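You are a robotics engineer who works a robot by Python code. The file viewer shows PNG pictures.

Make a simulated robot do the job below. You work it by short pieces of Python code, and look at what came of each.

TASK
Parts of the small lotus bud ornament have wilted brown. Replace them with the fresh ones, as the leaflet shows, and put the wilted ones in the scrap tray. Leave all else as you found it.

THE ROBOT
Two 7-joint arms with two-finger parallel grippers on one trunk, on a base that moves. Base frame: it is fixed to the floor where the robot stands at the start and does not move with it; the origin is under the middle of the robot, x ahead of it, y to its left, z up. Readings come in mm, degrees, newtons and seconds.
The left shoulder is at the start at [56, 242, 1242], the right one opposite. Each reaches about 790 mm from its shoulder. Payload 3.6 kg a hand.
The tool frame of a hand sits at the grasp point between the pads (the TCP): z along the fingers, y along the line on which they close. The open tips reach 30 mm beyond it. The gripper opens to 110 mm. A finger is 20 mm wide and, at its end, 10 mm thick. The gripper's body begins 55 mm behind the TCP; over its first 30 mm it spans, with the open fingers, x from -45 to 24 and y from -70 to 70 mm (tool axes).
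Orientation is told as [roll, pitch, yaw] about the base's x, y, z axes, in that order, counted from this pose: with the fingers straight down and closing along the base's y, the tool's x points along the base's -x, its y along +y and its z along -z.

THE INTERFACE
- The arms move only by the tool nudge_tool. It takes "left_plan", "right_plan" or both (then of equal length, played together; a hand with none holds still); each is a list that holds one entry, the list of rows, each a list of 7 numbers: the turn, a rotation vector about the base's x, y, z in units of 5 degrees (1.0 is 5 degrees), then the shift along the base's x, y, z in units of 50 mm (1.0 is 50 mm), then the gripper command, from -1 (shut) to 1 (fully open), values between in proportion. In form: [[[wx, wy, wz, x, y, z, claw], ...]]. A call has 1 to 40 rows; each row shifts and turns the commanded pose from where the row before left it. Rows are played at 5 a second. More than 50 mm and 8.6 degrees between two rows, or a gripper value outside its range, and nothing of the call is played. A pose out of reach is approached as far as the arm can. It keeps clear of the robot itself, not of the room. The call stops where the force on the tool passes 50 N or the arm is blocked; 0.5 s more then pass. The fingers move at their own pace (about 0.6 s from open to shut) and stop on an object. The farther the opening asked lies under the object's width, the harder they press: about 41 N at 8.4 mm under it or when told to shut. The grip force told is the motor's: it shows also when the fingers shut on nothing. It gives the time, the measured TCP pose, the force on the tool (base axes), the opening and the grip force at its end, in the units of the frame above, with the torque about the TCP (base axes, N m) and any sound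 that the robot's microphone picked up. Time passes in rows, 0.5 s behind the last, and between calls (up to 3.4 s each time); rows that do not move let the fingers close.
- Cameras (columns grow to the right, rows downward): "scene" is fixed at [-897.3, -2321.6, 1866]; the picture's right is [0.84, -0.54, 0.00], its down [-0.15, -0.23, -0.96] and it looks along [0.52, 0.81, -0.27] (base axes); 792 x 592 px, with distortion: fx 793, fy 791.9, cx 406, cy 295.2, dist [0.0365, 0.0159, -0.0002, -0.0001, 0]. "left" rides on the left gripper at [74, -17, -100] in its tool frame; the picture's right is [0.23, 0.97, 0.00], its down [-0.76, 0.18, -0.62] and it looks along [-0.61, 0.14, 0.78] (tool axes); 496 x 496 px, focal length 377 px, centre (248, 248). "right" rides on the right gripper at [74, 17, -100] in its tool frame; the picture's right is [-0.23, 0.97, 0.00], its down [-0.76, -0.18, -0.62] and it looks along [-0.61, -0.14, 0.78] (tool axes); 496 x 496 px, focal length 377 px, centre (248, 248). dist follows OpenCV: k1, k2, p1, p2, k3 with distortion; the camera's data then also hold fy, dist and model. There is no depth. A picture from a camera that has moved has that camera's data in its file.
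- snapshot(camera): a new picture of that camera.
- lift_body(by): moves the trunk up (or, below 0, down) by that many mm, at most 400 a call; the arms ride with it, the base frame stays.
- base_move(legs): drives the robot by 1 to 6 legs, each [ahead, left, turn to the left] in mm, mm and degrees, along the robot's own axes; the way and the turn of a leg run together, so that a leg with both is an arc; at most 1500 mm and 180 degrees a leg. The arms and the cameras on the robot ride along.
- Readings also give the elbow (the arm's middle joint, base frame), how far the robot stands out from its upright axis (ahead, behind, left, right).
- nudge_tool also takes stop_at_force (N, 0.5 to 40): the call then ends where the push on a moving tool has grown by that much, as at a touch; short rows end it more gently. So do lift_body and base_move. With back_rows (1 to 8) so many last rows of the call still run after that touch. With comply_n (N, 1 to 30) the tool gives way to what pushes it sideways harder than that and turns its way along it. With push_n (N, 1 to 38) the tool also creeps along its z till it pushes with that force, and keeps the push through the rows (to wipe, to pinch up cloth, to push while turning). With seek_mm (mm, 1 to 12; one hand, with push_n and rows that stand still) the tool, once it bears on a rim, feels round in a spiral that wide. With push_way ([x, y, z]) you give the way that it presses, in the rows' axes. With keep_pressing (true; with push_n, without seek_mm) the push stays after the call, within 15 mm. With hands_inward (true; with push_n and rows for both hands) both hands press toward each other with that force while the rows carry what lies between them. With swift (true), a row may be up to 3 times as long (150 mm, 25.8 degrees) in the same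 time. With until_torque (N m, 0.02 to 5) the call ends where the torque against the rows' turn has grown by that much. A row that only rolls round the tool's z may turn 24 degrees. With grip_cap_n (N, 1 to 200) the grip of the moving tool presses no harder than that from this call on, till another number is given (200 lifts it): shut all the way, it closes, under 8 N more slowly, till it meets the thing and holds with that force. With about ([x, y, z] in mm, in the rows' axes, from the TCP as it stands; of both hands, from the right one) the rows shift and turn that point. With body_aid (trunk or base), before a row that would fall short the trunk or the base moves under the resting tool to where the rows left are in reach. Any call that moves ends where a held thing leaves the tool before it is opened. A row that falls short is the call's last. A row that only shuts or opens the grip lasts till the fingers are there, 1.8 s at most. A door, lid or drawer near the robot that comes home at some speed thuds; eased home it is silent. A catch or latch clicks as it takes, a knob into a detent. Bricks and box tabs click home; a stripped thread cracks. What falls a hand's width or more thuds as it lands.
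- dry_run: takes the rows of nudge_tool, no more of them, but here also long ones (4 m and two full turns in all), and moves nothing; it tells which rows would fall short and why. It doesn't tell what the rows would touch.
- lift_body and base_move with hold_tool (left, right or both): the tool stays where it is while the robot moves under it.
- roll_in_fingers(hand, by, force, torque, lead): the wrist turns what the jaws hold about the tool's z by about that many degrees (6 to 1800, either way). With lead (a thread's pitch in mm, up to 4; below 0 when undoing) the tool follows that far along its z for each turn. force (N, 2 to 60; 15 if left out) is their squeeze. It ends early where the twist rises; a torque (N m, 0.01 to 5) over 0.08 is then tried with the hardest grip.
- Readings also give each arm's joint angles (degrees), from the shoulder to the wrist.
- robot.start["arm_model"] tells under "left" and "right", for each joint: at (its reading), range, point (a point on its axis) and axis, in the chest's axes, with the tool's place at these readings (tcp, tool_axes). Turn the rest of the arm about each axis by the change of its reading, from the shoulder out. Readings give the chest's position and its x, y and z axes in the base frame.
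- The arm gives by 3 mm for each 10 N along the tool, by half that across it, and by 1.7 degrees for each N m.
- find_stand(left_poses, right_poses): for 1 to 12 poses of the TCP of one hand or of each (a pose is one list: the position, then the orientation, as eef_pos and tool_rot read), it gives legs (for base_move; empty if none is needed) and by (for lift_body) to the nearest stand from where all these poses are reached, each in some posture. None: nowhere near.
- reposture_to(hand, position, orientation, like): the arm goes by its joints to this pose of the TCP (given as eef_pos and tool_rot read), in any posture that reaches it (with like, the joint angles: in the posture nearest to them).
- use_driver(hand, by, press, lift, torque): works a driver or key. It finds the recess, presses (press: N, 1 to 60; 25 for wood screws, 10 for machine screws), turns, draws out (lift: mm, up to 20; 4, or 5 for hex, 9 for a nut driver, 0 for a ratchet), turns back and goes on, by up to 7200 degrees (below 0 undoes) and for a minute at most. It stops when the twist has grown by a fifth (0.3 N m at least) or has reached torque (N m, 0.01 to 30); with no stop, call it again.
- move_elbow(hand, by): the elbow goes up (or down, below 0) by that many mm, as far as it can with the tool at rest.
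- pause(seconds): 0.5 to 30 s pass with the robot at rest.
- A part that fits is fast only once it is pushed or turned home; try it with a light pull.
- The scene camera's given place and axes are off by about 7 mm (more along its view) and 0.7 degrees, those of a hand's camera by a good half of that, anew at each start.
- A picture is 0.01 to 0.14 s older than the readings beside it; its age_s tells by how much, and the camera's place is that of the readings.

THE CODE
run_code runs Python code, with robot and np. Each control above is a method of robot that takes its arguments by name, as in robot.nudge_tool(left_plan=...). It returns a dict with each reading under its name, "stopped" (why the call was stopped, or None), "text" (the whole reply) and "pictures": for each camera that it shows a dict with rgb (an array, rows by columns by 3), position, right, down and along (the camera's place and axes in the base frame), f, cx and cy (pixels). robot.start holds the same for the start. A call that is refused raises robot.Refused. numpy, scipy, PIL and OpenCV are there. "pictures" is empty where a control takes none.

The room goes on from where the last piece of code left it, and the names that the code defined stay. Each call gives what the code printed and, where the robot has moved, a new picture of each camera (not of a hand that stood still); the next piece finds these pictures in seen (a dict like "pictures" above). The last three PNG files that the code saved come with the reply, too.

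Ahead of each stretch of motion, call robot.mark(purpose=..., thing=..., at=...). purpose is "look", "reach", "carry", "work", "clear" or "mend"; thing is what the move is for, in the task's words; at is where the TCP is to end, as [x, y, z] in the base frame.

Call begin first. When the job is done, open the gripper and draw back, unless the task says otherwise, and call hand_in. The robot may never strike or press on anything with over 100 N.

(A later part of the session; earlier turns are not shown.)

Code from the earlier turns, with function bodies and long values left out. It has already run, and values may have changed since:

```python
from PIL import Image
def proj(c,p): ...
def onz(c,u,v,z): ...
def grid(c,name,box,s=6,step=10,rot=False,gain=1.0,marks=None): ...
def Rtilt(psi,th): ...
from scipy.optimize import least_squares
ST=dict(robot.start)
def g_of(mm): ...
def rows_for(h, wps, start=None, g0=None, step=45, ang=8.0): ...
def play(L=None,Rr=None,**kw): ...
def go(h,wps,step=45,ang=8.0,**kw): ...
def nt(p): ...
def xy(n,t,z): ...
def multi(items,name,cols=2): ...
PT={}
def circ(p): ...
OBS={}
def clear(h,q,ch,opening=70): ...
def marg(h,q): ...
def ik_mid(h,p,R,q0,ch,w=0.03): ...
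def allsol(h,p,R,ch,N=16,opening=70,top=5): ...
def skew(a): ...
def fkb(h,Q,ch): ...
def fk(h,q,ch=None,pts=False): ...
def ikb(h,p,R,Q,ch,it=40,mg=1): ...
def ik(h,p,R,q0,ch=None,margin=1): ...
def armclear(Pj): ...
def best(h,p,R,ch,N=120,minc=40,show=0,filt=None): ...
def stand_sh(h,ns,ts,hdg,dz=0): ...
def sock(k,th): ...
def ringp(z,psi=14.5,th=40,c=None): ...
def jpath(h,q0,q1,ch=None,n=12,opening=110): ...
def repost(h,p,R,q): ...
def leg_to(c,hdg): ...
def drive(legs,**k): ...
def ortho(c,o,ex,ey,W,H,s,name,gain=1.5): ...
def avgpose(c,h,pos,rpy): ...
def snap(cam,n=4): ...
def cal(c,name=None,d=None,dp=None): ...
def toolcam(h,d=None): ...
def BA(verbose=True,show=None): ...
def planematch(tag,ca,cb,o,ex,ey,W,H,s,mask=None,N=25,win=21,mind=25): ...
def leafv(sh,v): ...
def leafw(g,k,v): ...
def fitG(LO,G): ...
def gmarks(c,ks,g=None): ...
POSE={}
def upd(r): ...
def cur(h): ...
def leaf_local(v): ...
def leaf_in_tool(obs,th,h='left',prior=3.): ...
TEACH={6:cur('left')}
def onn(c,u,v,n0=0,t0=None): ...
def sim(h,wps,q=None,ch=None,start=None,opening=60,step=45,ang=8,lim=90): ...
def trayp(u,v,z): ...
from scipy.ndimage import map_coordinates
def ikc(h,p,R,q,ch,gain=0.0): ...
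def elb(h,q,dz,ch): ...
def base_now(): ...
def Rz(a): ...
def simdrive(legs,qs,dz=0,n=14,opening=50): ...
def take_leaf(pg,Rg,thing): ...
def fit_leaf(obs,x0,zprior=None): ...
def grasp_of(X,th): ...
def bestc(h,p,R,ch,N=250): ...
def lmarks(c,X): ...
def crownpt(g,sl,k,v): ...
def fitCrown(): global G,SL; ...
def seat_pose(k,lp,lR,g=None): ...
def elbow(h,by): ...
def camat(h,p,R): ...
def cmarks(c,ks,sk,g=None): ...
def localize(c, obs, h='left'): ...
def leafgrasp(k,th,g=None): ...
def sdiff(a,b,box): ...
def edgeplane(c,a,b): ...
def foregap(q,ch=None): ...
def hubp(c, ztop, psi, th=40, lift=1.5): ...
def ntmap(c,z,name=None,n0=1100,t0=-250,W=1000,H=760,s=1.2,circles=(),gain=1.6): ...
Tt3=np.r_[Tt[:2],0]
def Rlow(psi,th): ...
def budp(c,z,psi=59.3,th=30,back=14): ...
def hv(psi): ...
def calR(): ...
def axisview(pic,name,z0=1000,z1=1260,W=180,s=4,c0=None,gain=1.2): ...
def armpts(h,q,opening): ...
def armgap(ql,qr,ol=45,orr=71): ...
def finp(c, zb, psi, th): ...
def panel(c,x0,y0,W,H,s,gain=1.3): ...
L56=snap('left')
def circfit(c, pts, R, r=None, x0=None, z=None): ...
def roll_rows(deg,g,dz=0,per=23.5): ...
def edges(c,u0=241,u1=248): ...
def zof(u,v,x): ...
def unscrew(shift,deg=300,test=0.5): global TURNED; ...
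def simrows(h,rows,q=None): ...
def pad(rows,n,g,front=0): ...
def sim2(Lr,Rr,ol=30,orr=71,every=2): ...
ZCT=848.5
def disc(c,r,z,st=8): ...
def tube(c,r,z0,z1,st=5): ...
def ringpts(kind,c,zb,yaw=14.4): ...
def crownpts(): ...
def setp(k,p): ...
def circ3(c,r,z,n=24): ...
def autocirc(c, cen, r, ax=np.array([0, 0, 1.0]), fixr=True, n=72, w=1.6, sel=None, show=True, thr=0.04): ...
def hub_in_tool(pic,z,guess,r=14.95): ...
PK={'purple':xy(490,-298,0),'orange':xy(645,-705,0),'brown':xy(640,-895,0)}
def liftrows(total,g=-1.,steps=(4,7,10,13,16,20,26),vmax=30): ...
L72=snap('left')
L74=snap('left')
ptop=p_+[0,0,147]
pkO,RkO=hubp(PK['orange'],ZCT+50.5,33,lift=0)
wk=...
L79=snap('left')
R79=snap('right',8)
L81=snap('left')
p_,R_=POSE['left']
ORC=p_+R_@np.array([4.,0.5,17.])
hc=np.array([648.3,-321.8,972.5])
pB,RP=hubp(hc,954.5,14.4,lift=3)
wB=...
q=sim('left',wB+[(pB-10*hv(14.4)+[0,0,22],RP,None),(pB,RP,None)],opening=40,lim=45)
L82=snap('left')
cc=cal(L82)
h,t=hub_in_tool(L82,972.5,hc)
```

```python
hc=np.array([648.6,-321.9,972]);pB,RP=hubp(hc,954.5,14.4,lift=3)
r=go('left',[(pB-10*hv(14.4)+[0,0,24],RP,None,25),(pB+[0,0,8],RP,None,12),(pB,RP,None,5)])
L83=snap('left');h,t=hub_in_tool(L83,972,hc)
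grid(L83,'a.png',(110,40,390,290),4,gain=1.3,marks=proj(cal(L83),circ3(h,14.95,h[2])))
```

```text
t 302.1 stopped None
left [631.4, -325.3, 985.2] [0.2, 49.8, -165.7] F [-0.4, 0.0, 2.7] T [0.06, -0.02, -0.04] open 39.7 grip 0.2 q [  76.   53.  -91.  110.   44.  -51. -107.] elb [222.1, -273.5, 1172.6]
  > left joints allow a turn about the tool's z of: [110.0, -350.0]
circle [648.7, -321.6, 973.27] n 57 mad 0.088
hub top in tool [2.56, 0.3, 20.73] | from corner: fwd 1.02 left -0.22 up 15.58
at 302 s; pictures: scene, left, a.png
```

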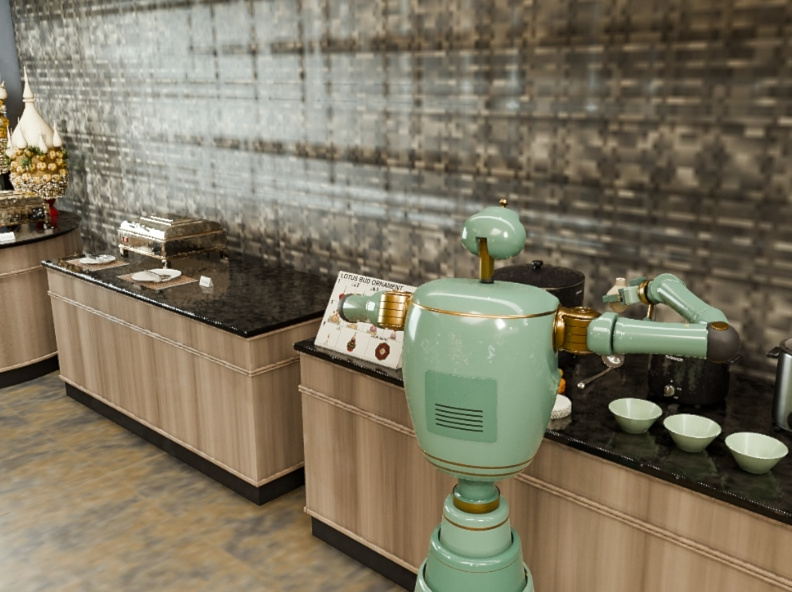

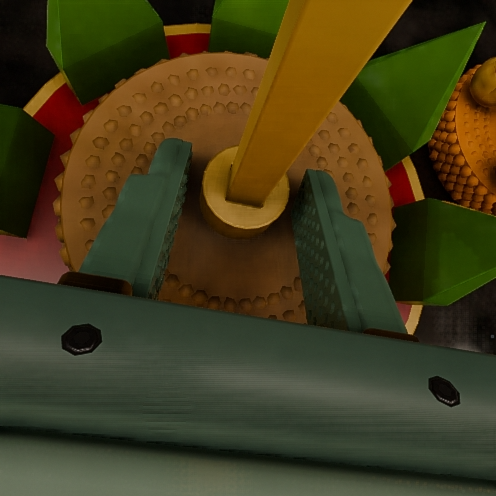

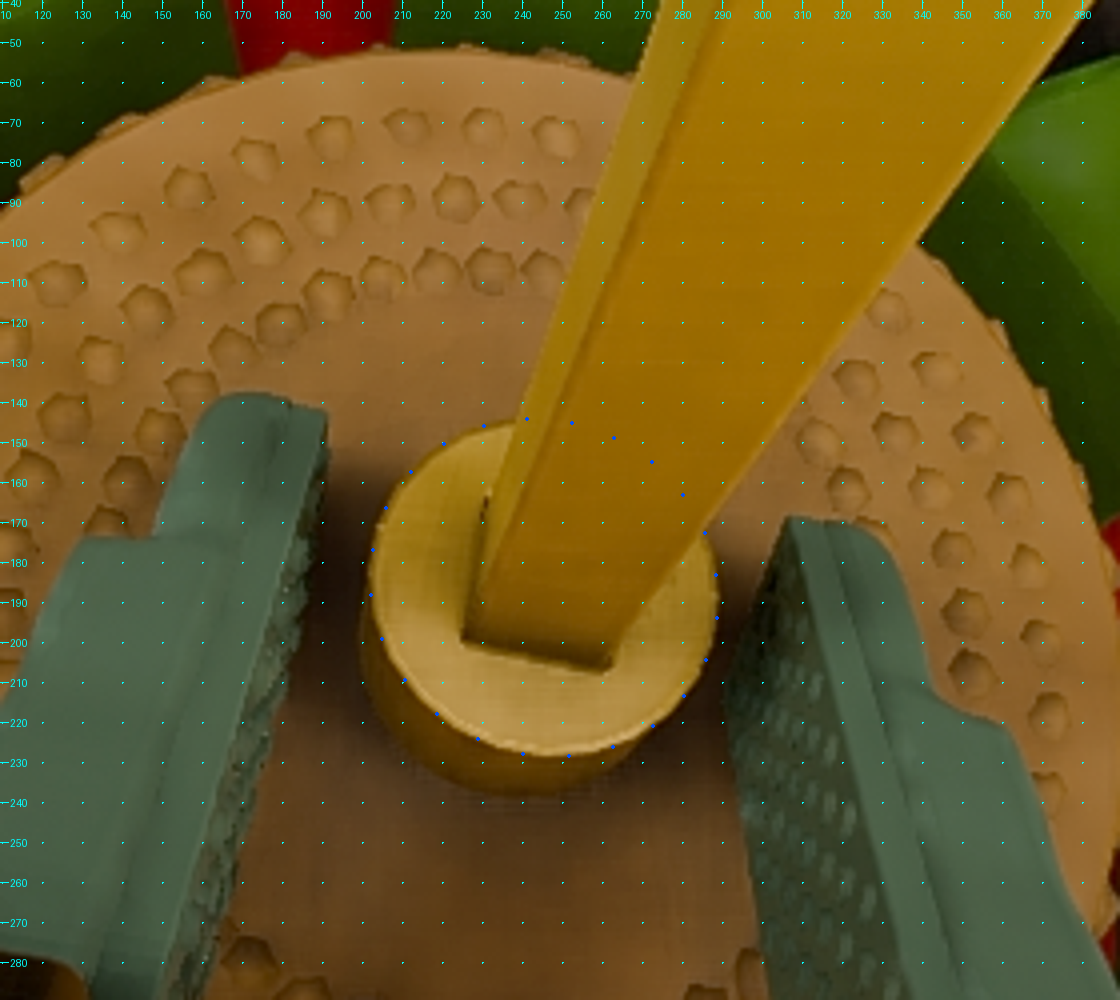

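```python
p_,R_=POSE['left']
r=play(rows_for('left',[(p_+[0,0,1.6],R_,g_of(38))])+[[0.]*6+[-1.]])
L84=snap('left');TEACH['brown']=POSE['left'];h,tB=hub_in_tool(L84,972,hc)
F=np.array(r['left_force'])
if np.linalg.norm(F)<6 and 27<r['left_opening']<30:
    robot.mark(purpose="carry",thing="wilted brown ring, to set aside",at=[float(a) for a in hubp(PK['brown'],ZCT+35,0,lift=0)[0]])
    p_,R_=POSE['left'];d=np.r_[F[:2]*(np.linalg.norm(F)>2)/8,0]
    r=go('left',[(p_+d+[0,0,4],R_,None),(p_+d+[0,0,70],R_,None,9)],stop_at_force=11)
    print(POSE['left'][0]-p_)
L85=snap('left');h,t=hub_in_tool(L85,POSE['left'][0][2]-13,hc)
```

```text
t 303.2 stopped None
left [630.0, -325.0, 985.7] [0.2, 49.7, -165.8] F [-0.4, -1.2, 0.2] T [-0.02, 0.04, 0.0] open 28.4 grip 41.0 q [  76.   53.  -91.  110.   44.  -51. -107.] elb [222.8, -272.5, 1174.6]
  > left joints allow a turn about the tool's z of: [110.0, -350.0]
circle [647.98, -321.58, 971.1] n 57 mad 0.107
hub top in tool [1.31, 0.56, 23.22] | from corner: fwd 2.15 left -0.5 up 13.01
t 306.4 stopped None
left [630.1, -325.2, 1053.2] [0.2, 49.8, -165.8] F [5.8, -1.5, -3.5] T [-0.03, 0.0, -0.06] open 28.4 grip 40.9 q [  85.   56.  -90.  115.   57.  -57. -110.] elb [216.3, -267.3, 1206.9]
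  > left joints allow a turn about the tool's z of: [100.0, -340.0]
[ 0.1 -0.2 67.5]
circle [648.35, -321.4, 1039.21] n 58 mad 0.091
hub top in tool [1.41, 0.6, 23.06] | from corner: fwd 2.06 left -0.54 up 13.2
at 306 s; pictures: scene, left
```

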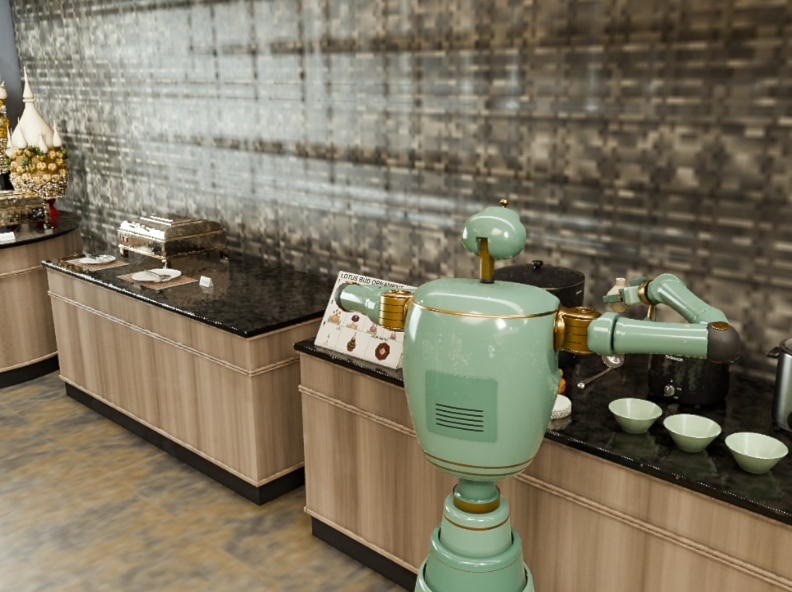

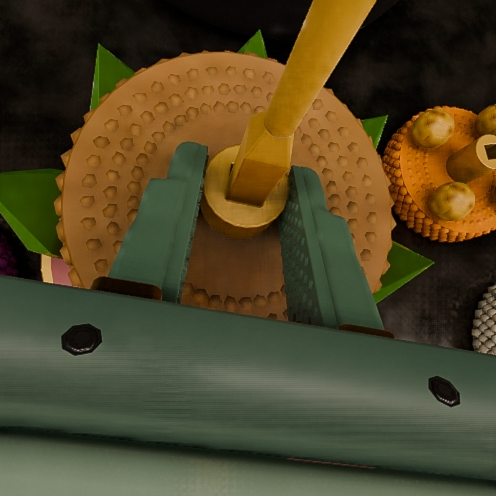

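```python
OBS.pop('brown')
p_,R_=POSE['left'];ptop=p_+[1.8,-0.3,218]
hB=p_[2]-990  # TCP above the ring's bottom
print(hB)
RkB=Rtilt(5,40);pkB=np.r_[PK['brown'][:2],0]-RkB@np.array([1.4,0.5,23.]);pkB[2]=ZCT+63;print(nt(pkB))
wk=[(ptop,R_,None,30),(xy(530,-560,1272),Rtilt(13,40),None,35),(xy(570,-700,1170),Rtilt(10,40),None),(xy(615,-850,1020),RkB,None),(pkB+[0,0,60],RkB,None),(pkB+[0,0,12],RkB,None,20)]
q=None
for w in wk+[(pkB,RkB,None)]:
    q=sim('left',[w],q=q,opening=30,lim=60);print('    gap',armgap(q,np.array(ST['right_joint angles']),30,71))
```

```text
63.200000000000045
[ 622.  -890.8  911.5]
[ 513. -492. 1271.] 8 r q [ 112.   53.  -82.  109.   98.  -78. -117.] err 0.0 dq 5 E [ 142. -327. 1308.] {'rod': (11, 'hand')}
    gap (383, [25.0, -611.0, 1244.0])
[ 530. -560. 1272.] 3 r q [ 114.   43.  -84.  110.   95.  -80. -107.] err 0.0 dq 4 E [ 185. -353. 1324.] {'rod': (53, 'hand')}
    gap (338, [467.0, -621.0, 1295.0])
[ 570. -700. 1170.] 4 r q [104.  21. -91. 106.  75. -79. -89.] err 0.0 dq 6 E [ 280. -433. 1289.] {}
    gap (187, [529.0, -761.0, 1223.0])
[ 615. -850. 1020.] 5 r q [ 87.  -7. -99.  78.  54. -67. -88.] err 0.0 dq 8 E [ 332. -573. 1194.] {}
    gap (120, [472.0, -821.0, 1142.0])
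[ 622. -891.  972.] 2 r q [  81.  -16. -102.   64.   48.  -61.  -89.] err 0.0 dq 7 E [ 328. -626. 1165.] {}
    gap (119, [479.0, -862.0, 1094.0])
[ 622. -891.  924.] 3 r q [  76.  -18. -106.   57.   42.  -55.  -89.] err 0.0 dq 3 E [ 319. -640. 1139.] {'counter': (55, 'hand'), 'white': (50, 'hand'), 'bowl': (47, 'hand')}
    gap (158, [479.0, -862.0, 1046.0])
[ 622. -891.  912.] 1 r q [  75.  -19. -107.   55.   41.  -53.  -89.] err 0.0 dq 2 E [ 316. -644. 1133.] {'counter': (43, 'hand'), 'white': (38, 'hand'), 'bowl': (44, 'hand')}
    gap (168, [479.0, -862.0, 1034.0])
at 306 s; pictures: none, as the robot has not moved
```

```python
RkB=Rtilt(-8,40);pkB=np.r_[PK['brown'][:2],0]-RkB@np.array([1.4,0.5,23.]);pkB[2]=ZCT+63
wk=[(xy(530,-560,1272),Rtilt(11,40),None,35),(xy(570,-700,1170),Rtilt(3,40),None),(xy(612,-845,1020),RkB,None),(pkB+[0,0,60],RkB,None),(pkB+[0,0,12],RkB,None,20)]
sim('left',[(ptop,R_,None,30)]+wk+[(pkB,RkB,None)],opening=30,lim=45)
r=go('left',[(p_+[0.8,-0.2,8],R_,None),(p_+[1.6,-0.3,84],R_,None,16),(ptop,R_,None,28)])
L86=snap('left');R86=snap('right',8);TEACH['brown_top']=POSE['left'];h,t=hub_in_tool(L86,POSE['left'][0][2]-13,hc)
axisview(R86,'a.png',z0=1150,z1=1290,W=160,s=6,gain=1.3)
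if POSE['left'][0][2]>1267 and abs(t[2]-23)<3:
    r=go('left',wk);L87=snap('left');d=POSE['left'][0]-pkB;print(d)
    if abs(d[2]-12)<5 and np.linalg.norm(d[:2])<8:
        p_,R_=POSE['left']
        r=go('left',[(p_+[0,0,-7],RkB,None,3.5),(p_+[0,0,-21],RkB,None,2.6)],stop_at_force=3.5);print(POSE['left'][0]-pkB)
L88=snap('left')
```

```text
[ 513. -492. 1271.] 8 r q [ 112.   53.  -82.  109.   98.  -78. -117.] err 0.0 dq 5 E [ 142. -327. 1308.] {'rod': (11, 'hand')}
[ 530. -560. 1272.] 3 r q [ 113.   43.  -83.  109.   95.  -79. -110.] err 0.0 dq 3 E [ 184. -352. 1321.] {}
[ 570. -700. 1170.] 4 r q [ 102.   23.  -89.  106.   75.  -73. -100.] err 0.0 dq 5 E [ 273. -422. 1279.] {}
[ 612. -845. 1020.] 5 r q [  85.   -1.  -96.   80.   55.  -56. -108.] err 0.0 dq 7 E [ 325. -543. 1183.] {}
[ 623. -887.  972.] 2 r q [  79.  -10.  -98.   66.   49.  -50. -110.] err 0.0 dq 8 E [ 325. -597. 1155.] {}
[ 623. -887.  924.] 3 r q [  74.  -12. -101.   59.   43.  -44. -111.] err 0.0 dq 3 E [ 317. -611. 1129.] {}
[ 623. -887.  912.] 1 r q [  73.  -13. -101.   57.   42.  -42. -111.] err 0.0 dq 2 E [ 314. -615. 1123.] {'counter': (43, 'hand'), 'white': (39, 'hand'), 'orange': (44, 'hand')}
t 309.2 stopped None
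left [630.8, -326.8, 1274.5] [0.3, 49.7, -165.7] F [0.4, 0.5, -1.2] T [-0.03, 0.0, 0.01] open 28.4 grip 40.9 q [ 111.   52.  -81.  109.   98.  -80. -117.] elb [232.2, -275.2, 1303.8]
  > left joints allow a turn about the tool's z of: [50.0, -290.0]
circle [648.0, -322.65, 1261.95] n 71 mad 0.091
hub top in tool [2.17, 0.42, 22.03] | from corner: fwd 1.78 left -0.35 up 14.44
view from [  485. -1094.  1200.] ex [0.98, 0.21, -0.0]
t 312.9 stopped None
left [851.0, -671.5, 926.5] [-0.5, 50.2, 171.8] F [-0.3, 0.0, -1.2] T [-0.02, 0.01, 0.0] open 28.4 grip 40.8 q [  75.  -13. -101.   58.   43.  -43. -111.] elb [476.0, -499.0, 1132.1]
  > left joints allow a turn about the tool's z of: [90.0, -130.0]
[ 1.4  1.8 15. ]
t 314.8 stopped stopped in row 7 (left hand): the force on the tool changed by as much as was asked; the commanded pose now lies on the row's line, as far along as the tool got
left [850.8, -670.9, 910.0] [0.2, 50.0, 171.8] F [0.0, 0.4, -1.0] T [0.05, 0.0, -0.02] open 28.4 grip 40.8 q [  73.  -14. -102.   56.   43.  -40. -112.] elb [474.7, -501.0, 1125.8]
  > left joints allow a turn about the tool's z of: [90.0, -130.0]
  > stopped in row 7 (left hand): the force on the tool changed by as much as was asked; the commanded pose now lies on the row's line, as far along as the tool got
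[ 1.2  2.4 -1.5]
at 315 s; pictures: scene, left, a.png
```

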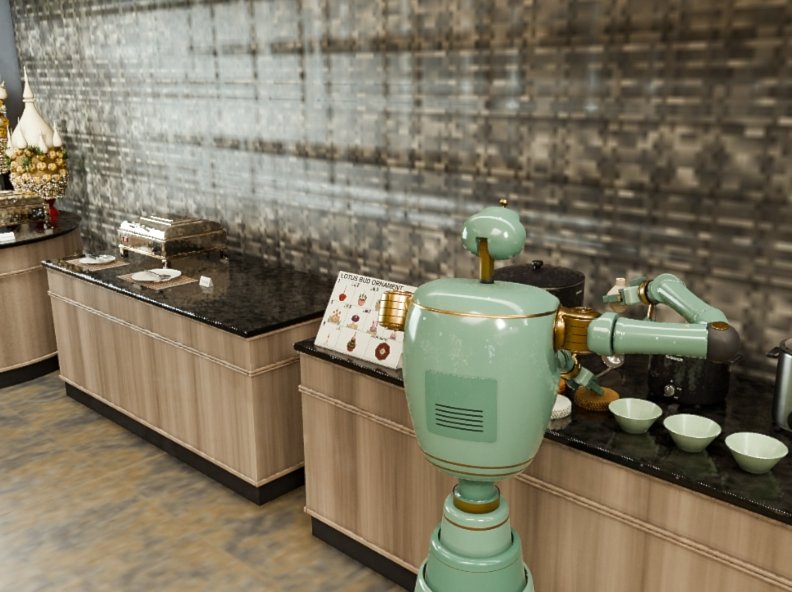

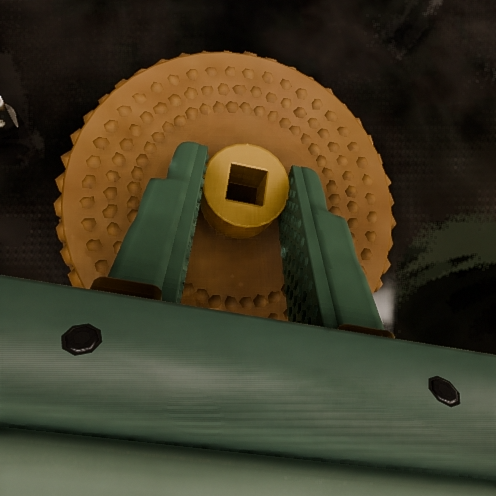

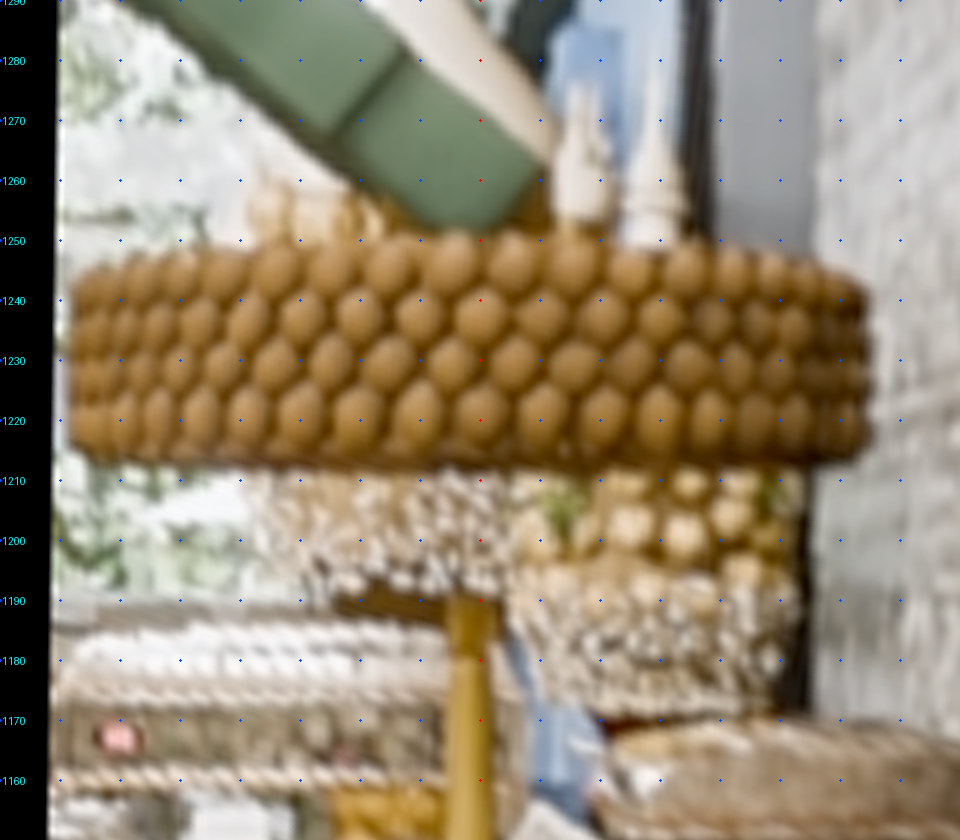

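```python
TEACH['brown_park']=POSE['left'];p_,R_=POSE['left'];BRC=p_+R_@np.array([2,0.5,22.3]);print(BRC,nt(BRC))
setp('brown',ringpts('brown',BRC,ZCT+2))
W0=PT['whub'];ims=[]
for c in(L56,L72):
    ims.append(ortho(cal(c),np.array([W0[0]-25,W0[1]+25,897.]),[1,0,0],[0,-1,0],50,50,12,None,1.2))
Image.fromarray(np.hstack(ims)).save('a.png');print(W0)
```

```text
[ 868.9 -674.1  897.2] [ 641.7 -893.1  897.2]
[ 705.2 -631.2  894.7]
at 315 s; pictures: a.png
```

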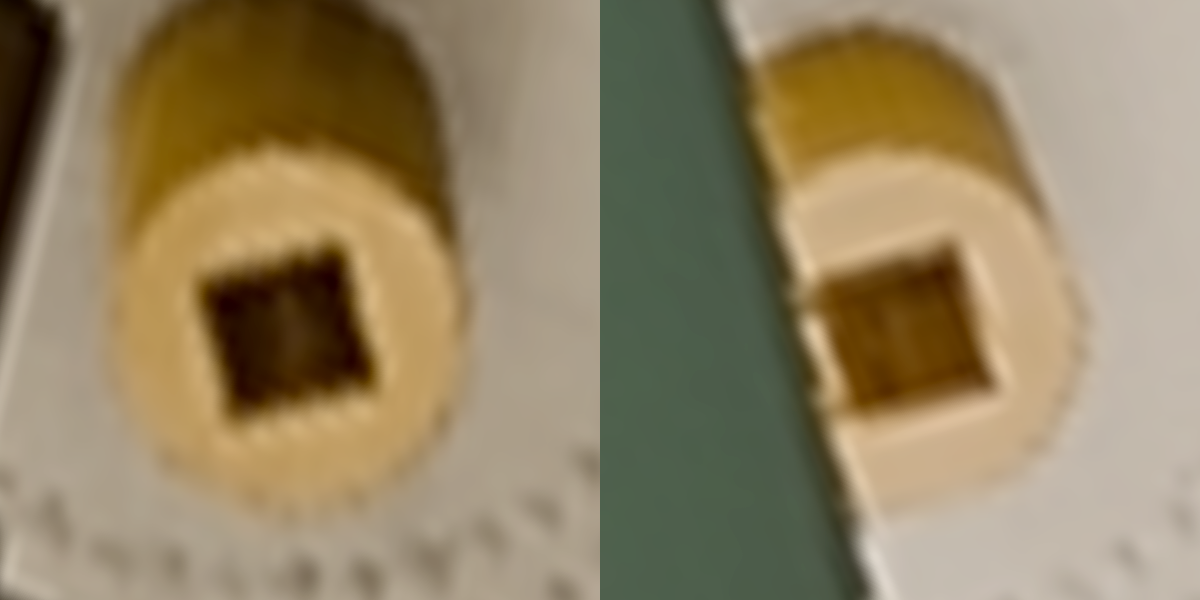

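```python
hcW=np.array([704.5,-633.6,897.]);setp('white',ringpts('white',hcW,ZCT+3))
pW,RW=hubp(hcW,897-14,14.8,lift=0)
wW=[(p_+[0,0,50]-15*hv(-8),R_,None,30),(pW-25*hv(14.8)+[0,0,50],RW,None)]
q=sim('left',wW+[(pW,RW,None)],opening=42,lim=45)
robot.mark(purpose="reach",thing="fresh white ring",at=[float(a) for a in pW])
r=play([[0.]*6+[g_of(42)]]+rows_for('left',wW,g0=g_of(42),step=36))
L89=snap('left');cc=cal(L89);h,t=hub_in_tool(L89,897,hcW)
grid(L89,'a.png',(170,90,310,230),7.5,gain=1.1,marks=proj(cc,np.r_[circ3(h,14.95,h[2]),circ3(hcW,14.95,881)]))
```

```text
[ 612. -879.  960.] 2 r q [  78.   -8.  -99.   69.   47.  -50. -108.] err 0.0 dq 7 E [ 320. -585. 1148.] {'brown': (20, 'hand')}
[ 454. -806.  960.] 4 r q [  65.    7.  -96.  113.   43. -108.  -61.] err 0.0 dq 15 E [ 272. -515. 1080.] {'white': (40, 'hand')}
[ 479. -807.  910.] 2 r q [  64.    5. -101.  102.   35.  -95.  -63.] err 0.0 dq 7 E [ 272. -523. 1076.] {'counter': (41, 'hand'), 'white': (7, 'hand')}
t 317.9 stopped None
left [660.3, -647.2, 957.7] [0.1, 49.8, -164.9] F [0.0, 0.6, -0.1] T [0.01, -0.05, -0.02] open 41.7 grip 0.0 q [  63.    7.  -95.  113.   42. -109.  -61.] elb [404.3, -418.2, 1074.0]
  > left joints allow a turn about the tool's z of: [160.0, -150.0]
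circle [706.88, -632.99, 892.26] n 59 mad 0.081
hub top in tool [-18.79, -1.58, 78.9] | from corner: fwd 31.69 left 1.55 up -38.26
at 318 s; pictures: scene, left, a.png
```

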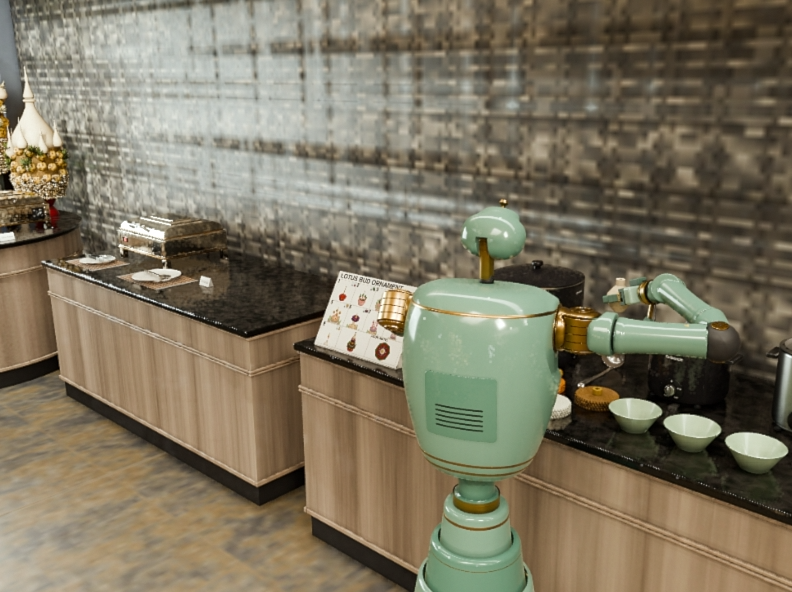

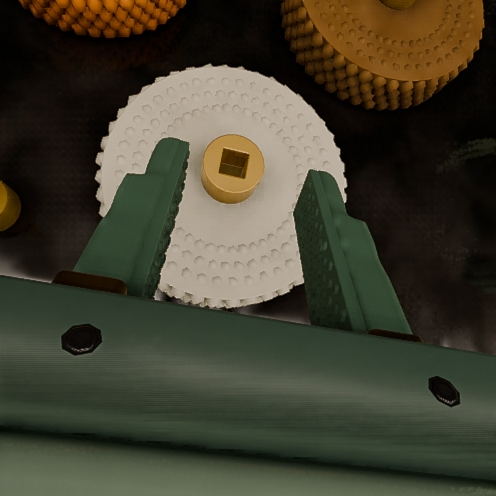

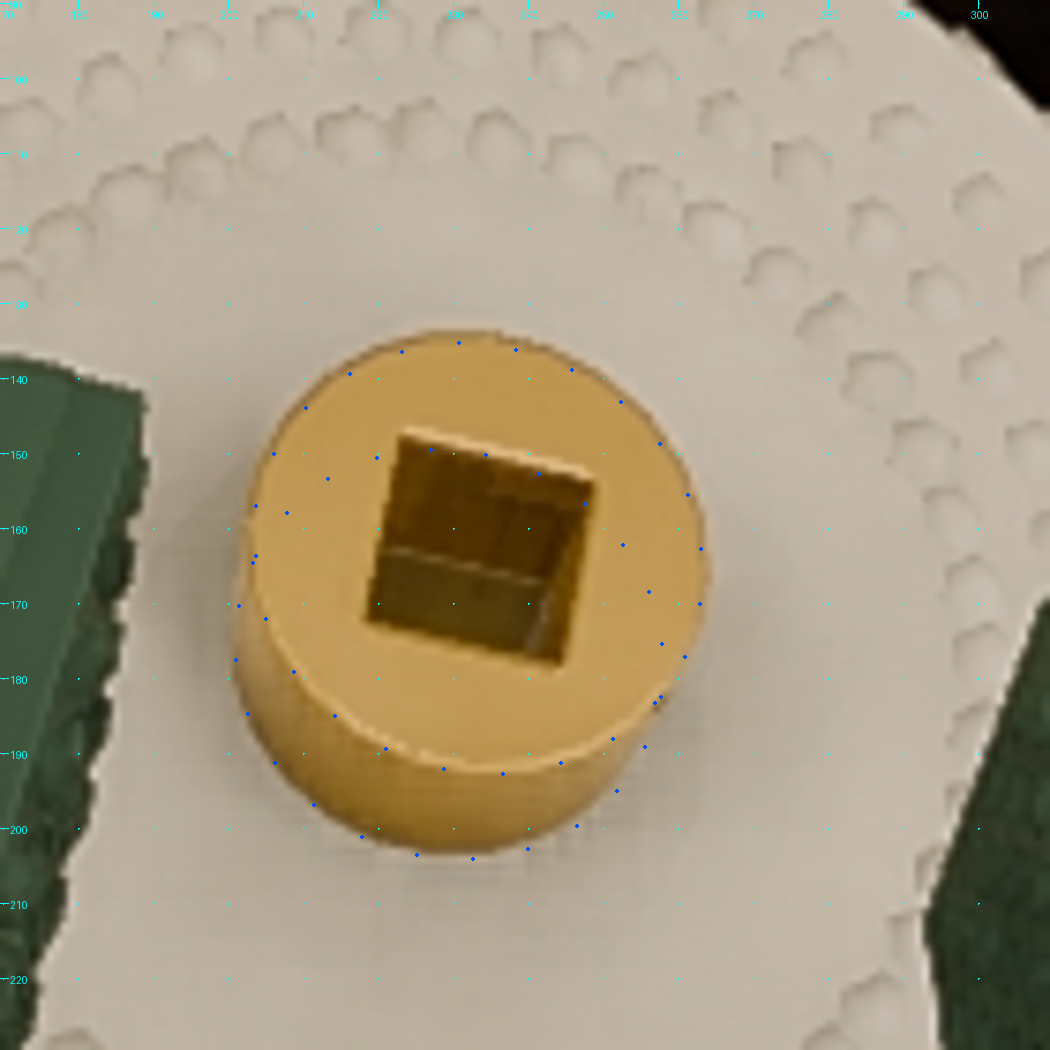

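```python
def sqfit(pic,cen,yaw,side=12.6,name=None,w=1.5):
    # refine the square hole (dark inside) on the plane z=cen[2]; returns centre, yaw, side
    cc=cal(pic);im=pic['rgb'].astype(float).sum(2);cen=np.array(cen,float)
    for it in range(3):
        pts=[];ss=np.linspace(-w,w,31)
        for k in range(4):
            n_=hv(yaw+90*k);t_=hv(yaw+90*k+90)
            for a in np.linspace(-0.36,0.36,9)*side:
                P_=cen+a*t_+(side/2+ss)[:,None]*n_;uv=proj(cc,P_);v=map_coordinates(im,[uv[:,1],uv[:,0]],order=1);g=np.convolve(np.gradient(v),np.ones(5)/5,'same');i=g.argmax()
                lo,hi=max(i-5,0),min(i+6,31);ww=np.clip(g[lo:hi]-0.3*g[i],0,None);pts.append((k,cen+a*t_+(side/2+(ww*ss[lo:hi]).sum()/ww.sum())*n_))
        f=lambda x:np.array([(p[:2]-x[:2])@hv(x[2]+90*k)[:2]-x[3]/2 for k,p in pts])
        s=least_squares(f,[cen[0],cen[1],yaw,side],loss='cauchy',f_scale=0.1);cen[:2]=s.x[:2];yaw,side=s.x[2:]
    p,R=pic['tp'],pic['tR'];hd_=np.degrees(np.arctan2(R[1,2],R[0,2]))
    print('square',np.round(cen,2).tolist(),'yaw',round(yaw,2),'side',round(side,2),'mad',round(np.median(np.abs(s.fun)),3),'| in tool',np.round(R.T@(cen-p),2).tolist(),'yaw rel',round(yaw-hd_,2))
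    return cen,yaw
hW,yW=sqfit(L89,onz(cc,233.5,162.8,897),14.8)
for nm,pic in(('brown top',L86),('brown park',L88),('orange top',L79),('orange park',L81),('purple top',L72),('purple park',L74)):
    up={'b':-13.2,'o':-7.7,'p':-13.0}[nm[0]];z=pic['tp'][2]+up;R=pic['tR'];print(nm,end=' ')
    sqfit(pic,onz(cal(pic),*{'b':(246,184),'o':(248,188),'p':(244,192)}[nm[0]],z),np.degrees(np.arctan2(R[1,2],R[0,2])))
```

```text
square [705.06, -633.13, 897.0] yaw 14.28 side 13.04 mad 0.057 | in tool [-16.32, -1.91, 74.46] yaw rel -0.7
brown top square [648.33, -322.64, 1261.32] yaw 14.49 side 13.13 mad 0.04 | in tool [1.9, 0.49, 22.68] yaw rel 0.54
brown park square [869.3, -674.25, 896.59] yaw -7.79 side 13.07 mad 0.044 | in tool [1.92, 0.49, 22.82] yaw rel 0.67
orange top square [648.93, -322.48, 1274.33] yaw 14.04 side 13.11 mad 0.034 | in tool [4.19, 0.46, 16.93] yaw rel -0.19
orange park square [817.93, -494.26, 911.76] yaw 33.07 side 13.04 mad 0.03 | in tool [4.16, 0.42, 17.0] yaw rel 0.09
purple top square [647.78, -321.08, 1248.69] yaw 14.68 side 13.05 mad 0.042 | in tool [0.14, 0.32, 20.47] yaw rel 0.82
purple park square [555.28, -147.25, 893.32] yaw 30.58 side 12.97 mad 0.038 | in tool [0.16, 0.32, 20.52] yaw rel 0.85
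at 318 s; pictures: none, as the robot has not moved
```

```python
RW=Rtilt(14.3,40);pW=hW-RW@np.array([1.9,0.45,22.7]);print(pW)
r=go('left',[(pW+[0,0,14]-4*hv(14.3),RW,None,22),(pW+[0,0,5],RW,None,9),(pW,RW,None,5)])
L90=snap('left');h,y=sqfit(L90,onz(cal(L90),246,184,897),14.3);print(POSE['left'][0]-pW)
```

```text
[ 686.9 -637.3  910.1]
t 319.9 stopped None
left [690.1, -637.2, 911.7] [0.2, 50.3, -165.4] F [0.5, -0.9, 0.3] T [-0.06, 0.02, -0.03] open 41.7 grip 0.0 q [  64.    6. -100.  103.   34.  -95.  -64.] elb [407.7, -422.6, 1072.7]
  > left joints allow a turn about the tool's z of: [150.0, -160.0]
square [705.35, -632.86, 897.0] yaw 14.43 side 13.38 mad 0.084 | in tool [-0.98, -0.35, 22.37] yaw rel 0.15
[3.2 0.1 1.6]
at 320 s; pictures: scene, left
```

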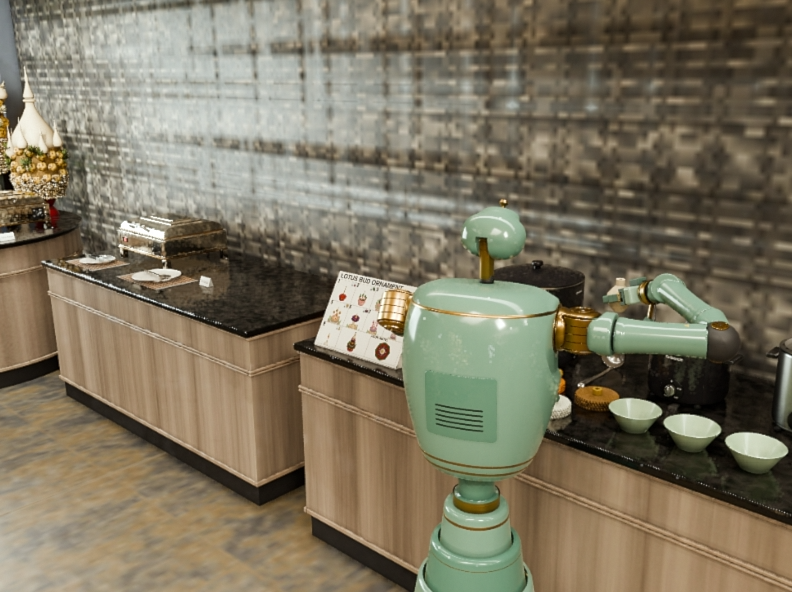

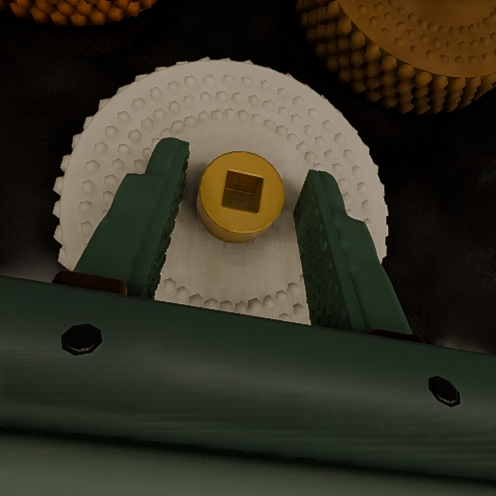

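```python
p_,R_=POSE['left']
r=play(rows_for('left',[(p_-2.2*hv(14.3)-0.8*R_[:,1]+[0,0,-0.5],R_,g_of(36))])+[[0.]*6+[-1.]])
L91=snap('left');h,y=sqfit(L91,onz(cal(L91),246,186,L91['tp'][2]-13.3),14.3)
multi([(L88,(180,120,310,250),4.6,dict(gain=1.3)),(L91,(180,120,310,250),4.6,dict(gain=1.3))],'a.png')
```

```text
t 320.6 stopped None
left [687.8, -635.6, 912.4] [0.2, 50.2, -165.4] F [1.4, -1.2, 3.0] T [0.02, -0.09, -0.05] open 28.9 grip 40.8 q [  64.    6. -100.  103.   34.  -95.  -64.] elb [403.7, -422.0, 1071.9]
  > left joints allow a turn about the tool's z of: [150.0, -160.0]
square [703.39, -631.97, 899.11] yaw 14.62 side 13.19 mad 0.043 | in tool [-0.02, 0.12, 20.76] yaw rel 0.31
at 321 s; pictures: scene, left, a.png
```

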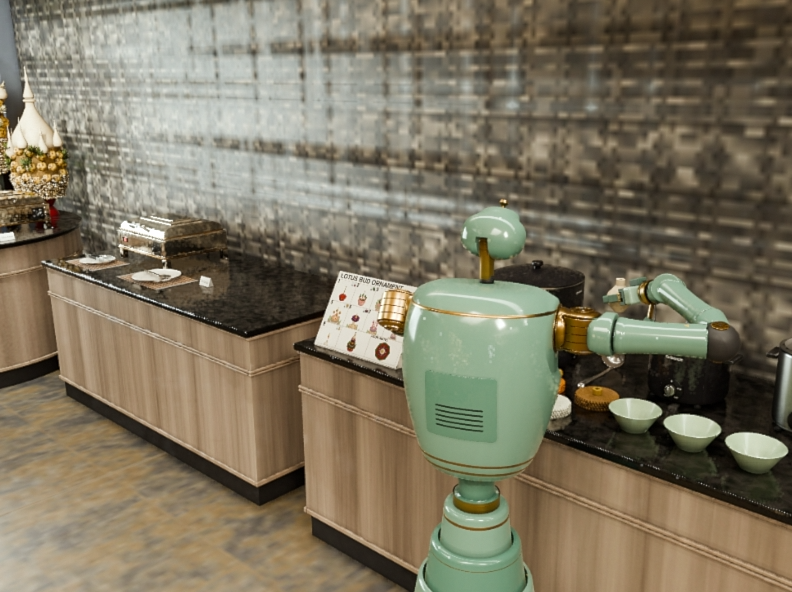

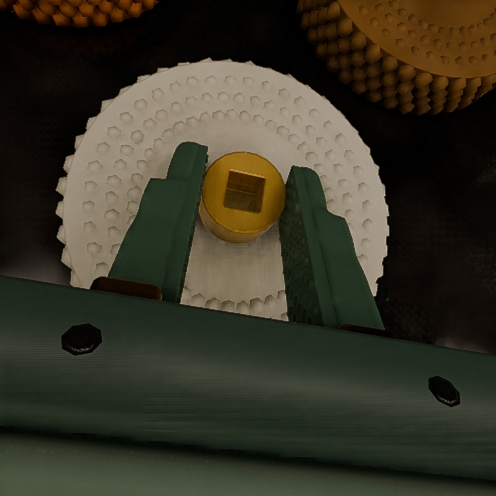

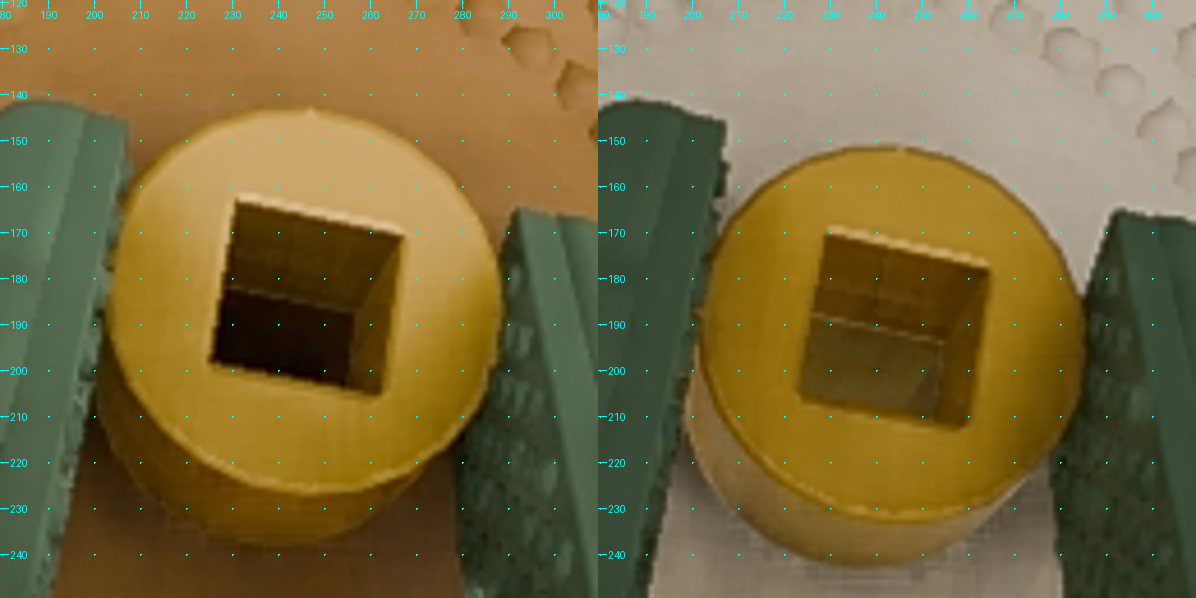

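```python
OBS.pop('white');AX=np.array([648.4,-321.9]);tW=np.array([-0.02,0.12,20.76]);yW=0.31
def overrod(t,yrel,zhub): R=Rtilt(14.4-yrel,40);return np.r_[AX,zhub]-R@t,R
pT_,RT_=overrod(tW,yW,1252)
p_,R_=POSE['left']
wT=[(p_+[0,0,20],R_,None,10),(p_+[0,0,110]+10*Tt3,R_,None),(pT_-130*Tt3+[0,0,0],RT_,None),(pT_-60*Tt3+[0,0,14],RT_,None,35),(pT_-10*Tt3+[0,0,6],RT_,None,25),(pT_,RT_,None)]
q=None
for w in wT:
    q=sim('left',[w],q=q,opening=30,lim=60)
robot.mark(purpose="carry",thing="fresh white ring",at=[float(a) for a in overrod(tW,yW,972)[0]])
r=go('left',wT)
L92=snap('left');R92=snap('right',8);h,y=sqfit(L92,onz(cal(L92),244,191,L92['tp'][2]-13.3),14.3)
axisview(R92,'a.png',z0=1150,z1=1290,W=160,s=6,gain=1.0)
grid(L92,'b.png',(0,0,496,380),2.4,gain=1.3,step=20,marks=cmarks(L92,range(8),[]))
```

```text
[ 479. -805.  932.] 2 r q [ 65.   6. -98. 105.  37. -98. -65.] err 0.0 dq 2 E [ 272. -517. 1080.] {'counter': (54, 'hand')}
[ 479. -795. 1022.] 3 r q [  70.    7.  -88.  115.   52. -111.  -65.] err 0.0 dq 5 E [ 286. -506. 1111.] {}
[ 514. -622. 1265.] 7 r q [  94.   30.  -60.  114.   93. -111.  -90.] err 0.0 dq 6 E [ 248. -392. 1250.] {}
[ 514. -552. 1279.] 3 r q [  91.   38.  -54.  112.   96. -107. -103.] err 0.0 dq 4 E [ 214. -361. 1242.] {}
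[ 514. -502. 1271.] 3 r q [  87.   43.  -50.  110.   95. -103. -112.] err 0.0 dq 3 E [ 188. -343. 1228.] {'rod': (54, 'hand')}
[ 514. -492. 1265.] 1 r q [  86.   44.  -49.  109.   95. -101. -114.] err 0.0 dq 2 E [ 182. -340. 1222.] {'rod': (50, 'hand')}
t 324.9 stopped None
left [634.5, -326.0, 1265.0] [-0.2, 50.2, -166.1] F [0.8, -0.3, -1.8] T [0.02, 0.03, 0.04] open 28.9 grip 40.8 q [  88.   46.  -52.  109.   95.  -99. -115.] elb [263.9, -273.2, 1229.9]
  > left joints allow a turn about the tool's z of: [50.0, -280.0]
square [649.61, -322.48, 1251.4] yaw 14.16 side 13.23 mad 0.044 | in tool [-0.02, 0.13, 20.74] yaw rel -0.03
view from [  484. -1096.  1200.] ex [0.98, 0.21, -0.0]
at 325 s; pictures: scene, left, a.png, b.png
```

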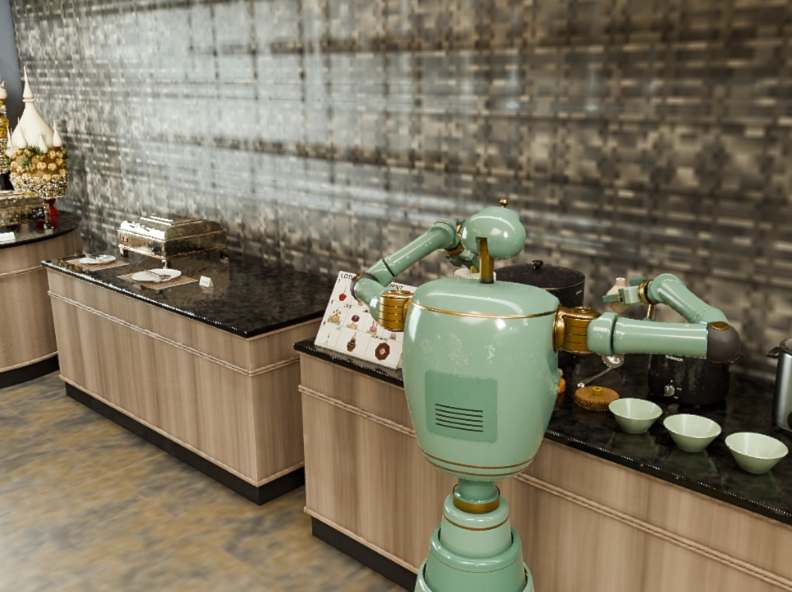

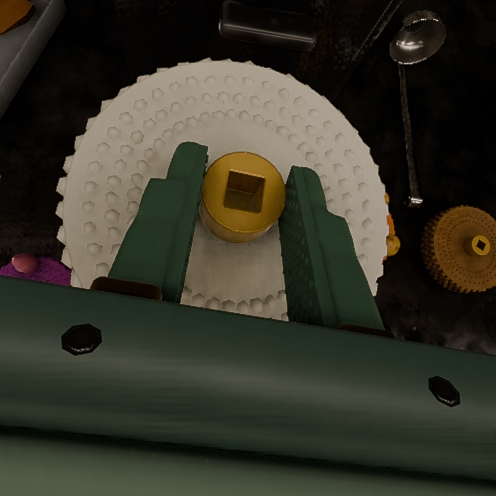

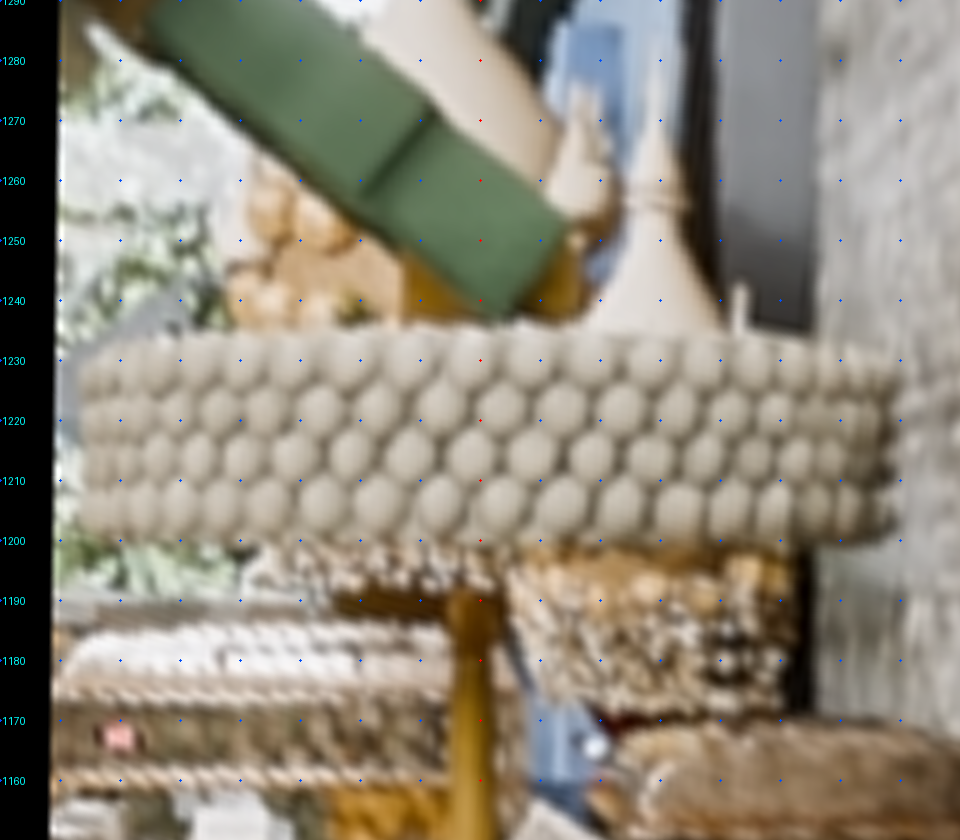

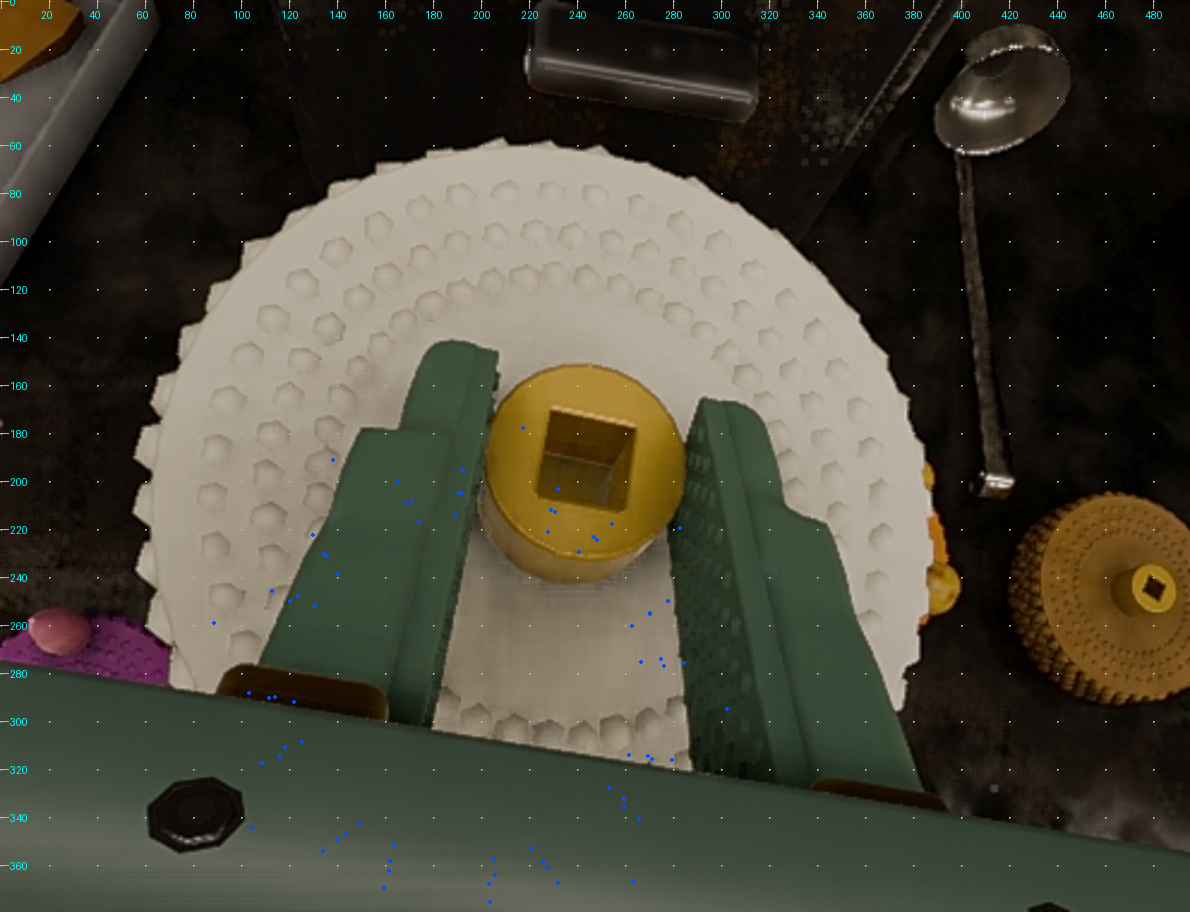

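```python
p_,R_=POSE['left'];d=-2.7*np.array([0.98,0.21,0])+0.6*hv(104.4)
r=go('left',[(p_+d+[0,0,-2],R_,None),(p_+d+[0,0,-16],R_,None,3.5),(p_+d+[0,0,-30],R_,None,5)],stop_at_force=4)
L93=snap('left');R93=snap('right',8);print(POSE['left'][0]-p_)
axisview(R93,'a.png',z0=1130,z1=1270,W=160,s=6,gain=1.0)
```

```text
t 327.0 stopped None
left [630.1, -325.9, 1235.0] [-0.3, 50.2, -166.2] F [-0.4, 0.2, -2.2] T [-0.03, 0.01, -0.01] open 28.9 grip 40.7 q [  83.   48.  -52.  113.   91.  -96. -115.] elb [252.0, -270.4, 1208.9]
  > left joints allow a turn about the tool's z of: [50.0, -280.0]
[ -4.4   0.1 -30. ]
view from [  485. -1095.  1200.] ex [0.98, 0.21, -0.0]
at 327 s; pictures: scene, left, a.png
```

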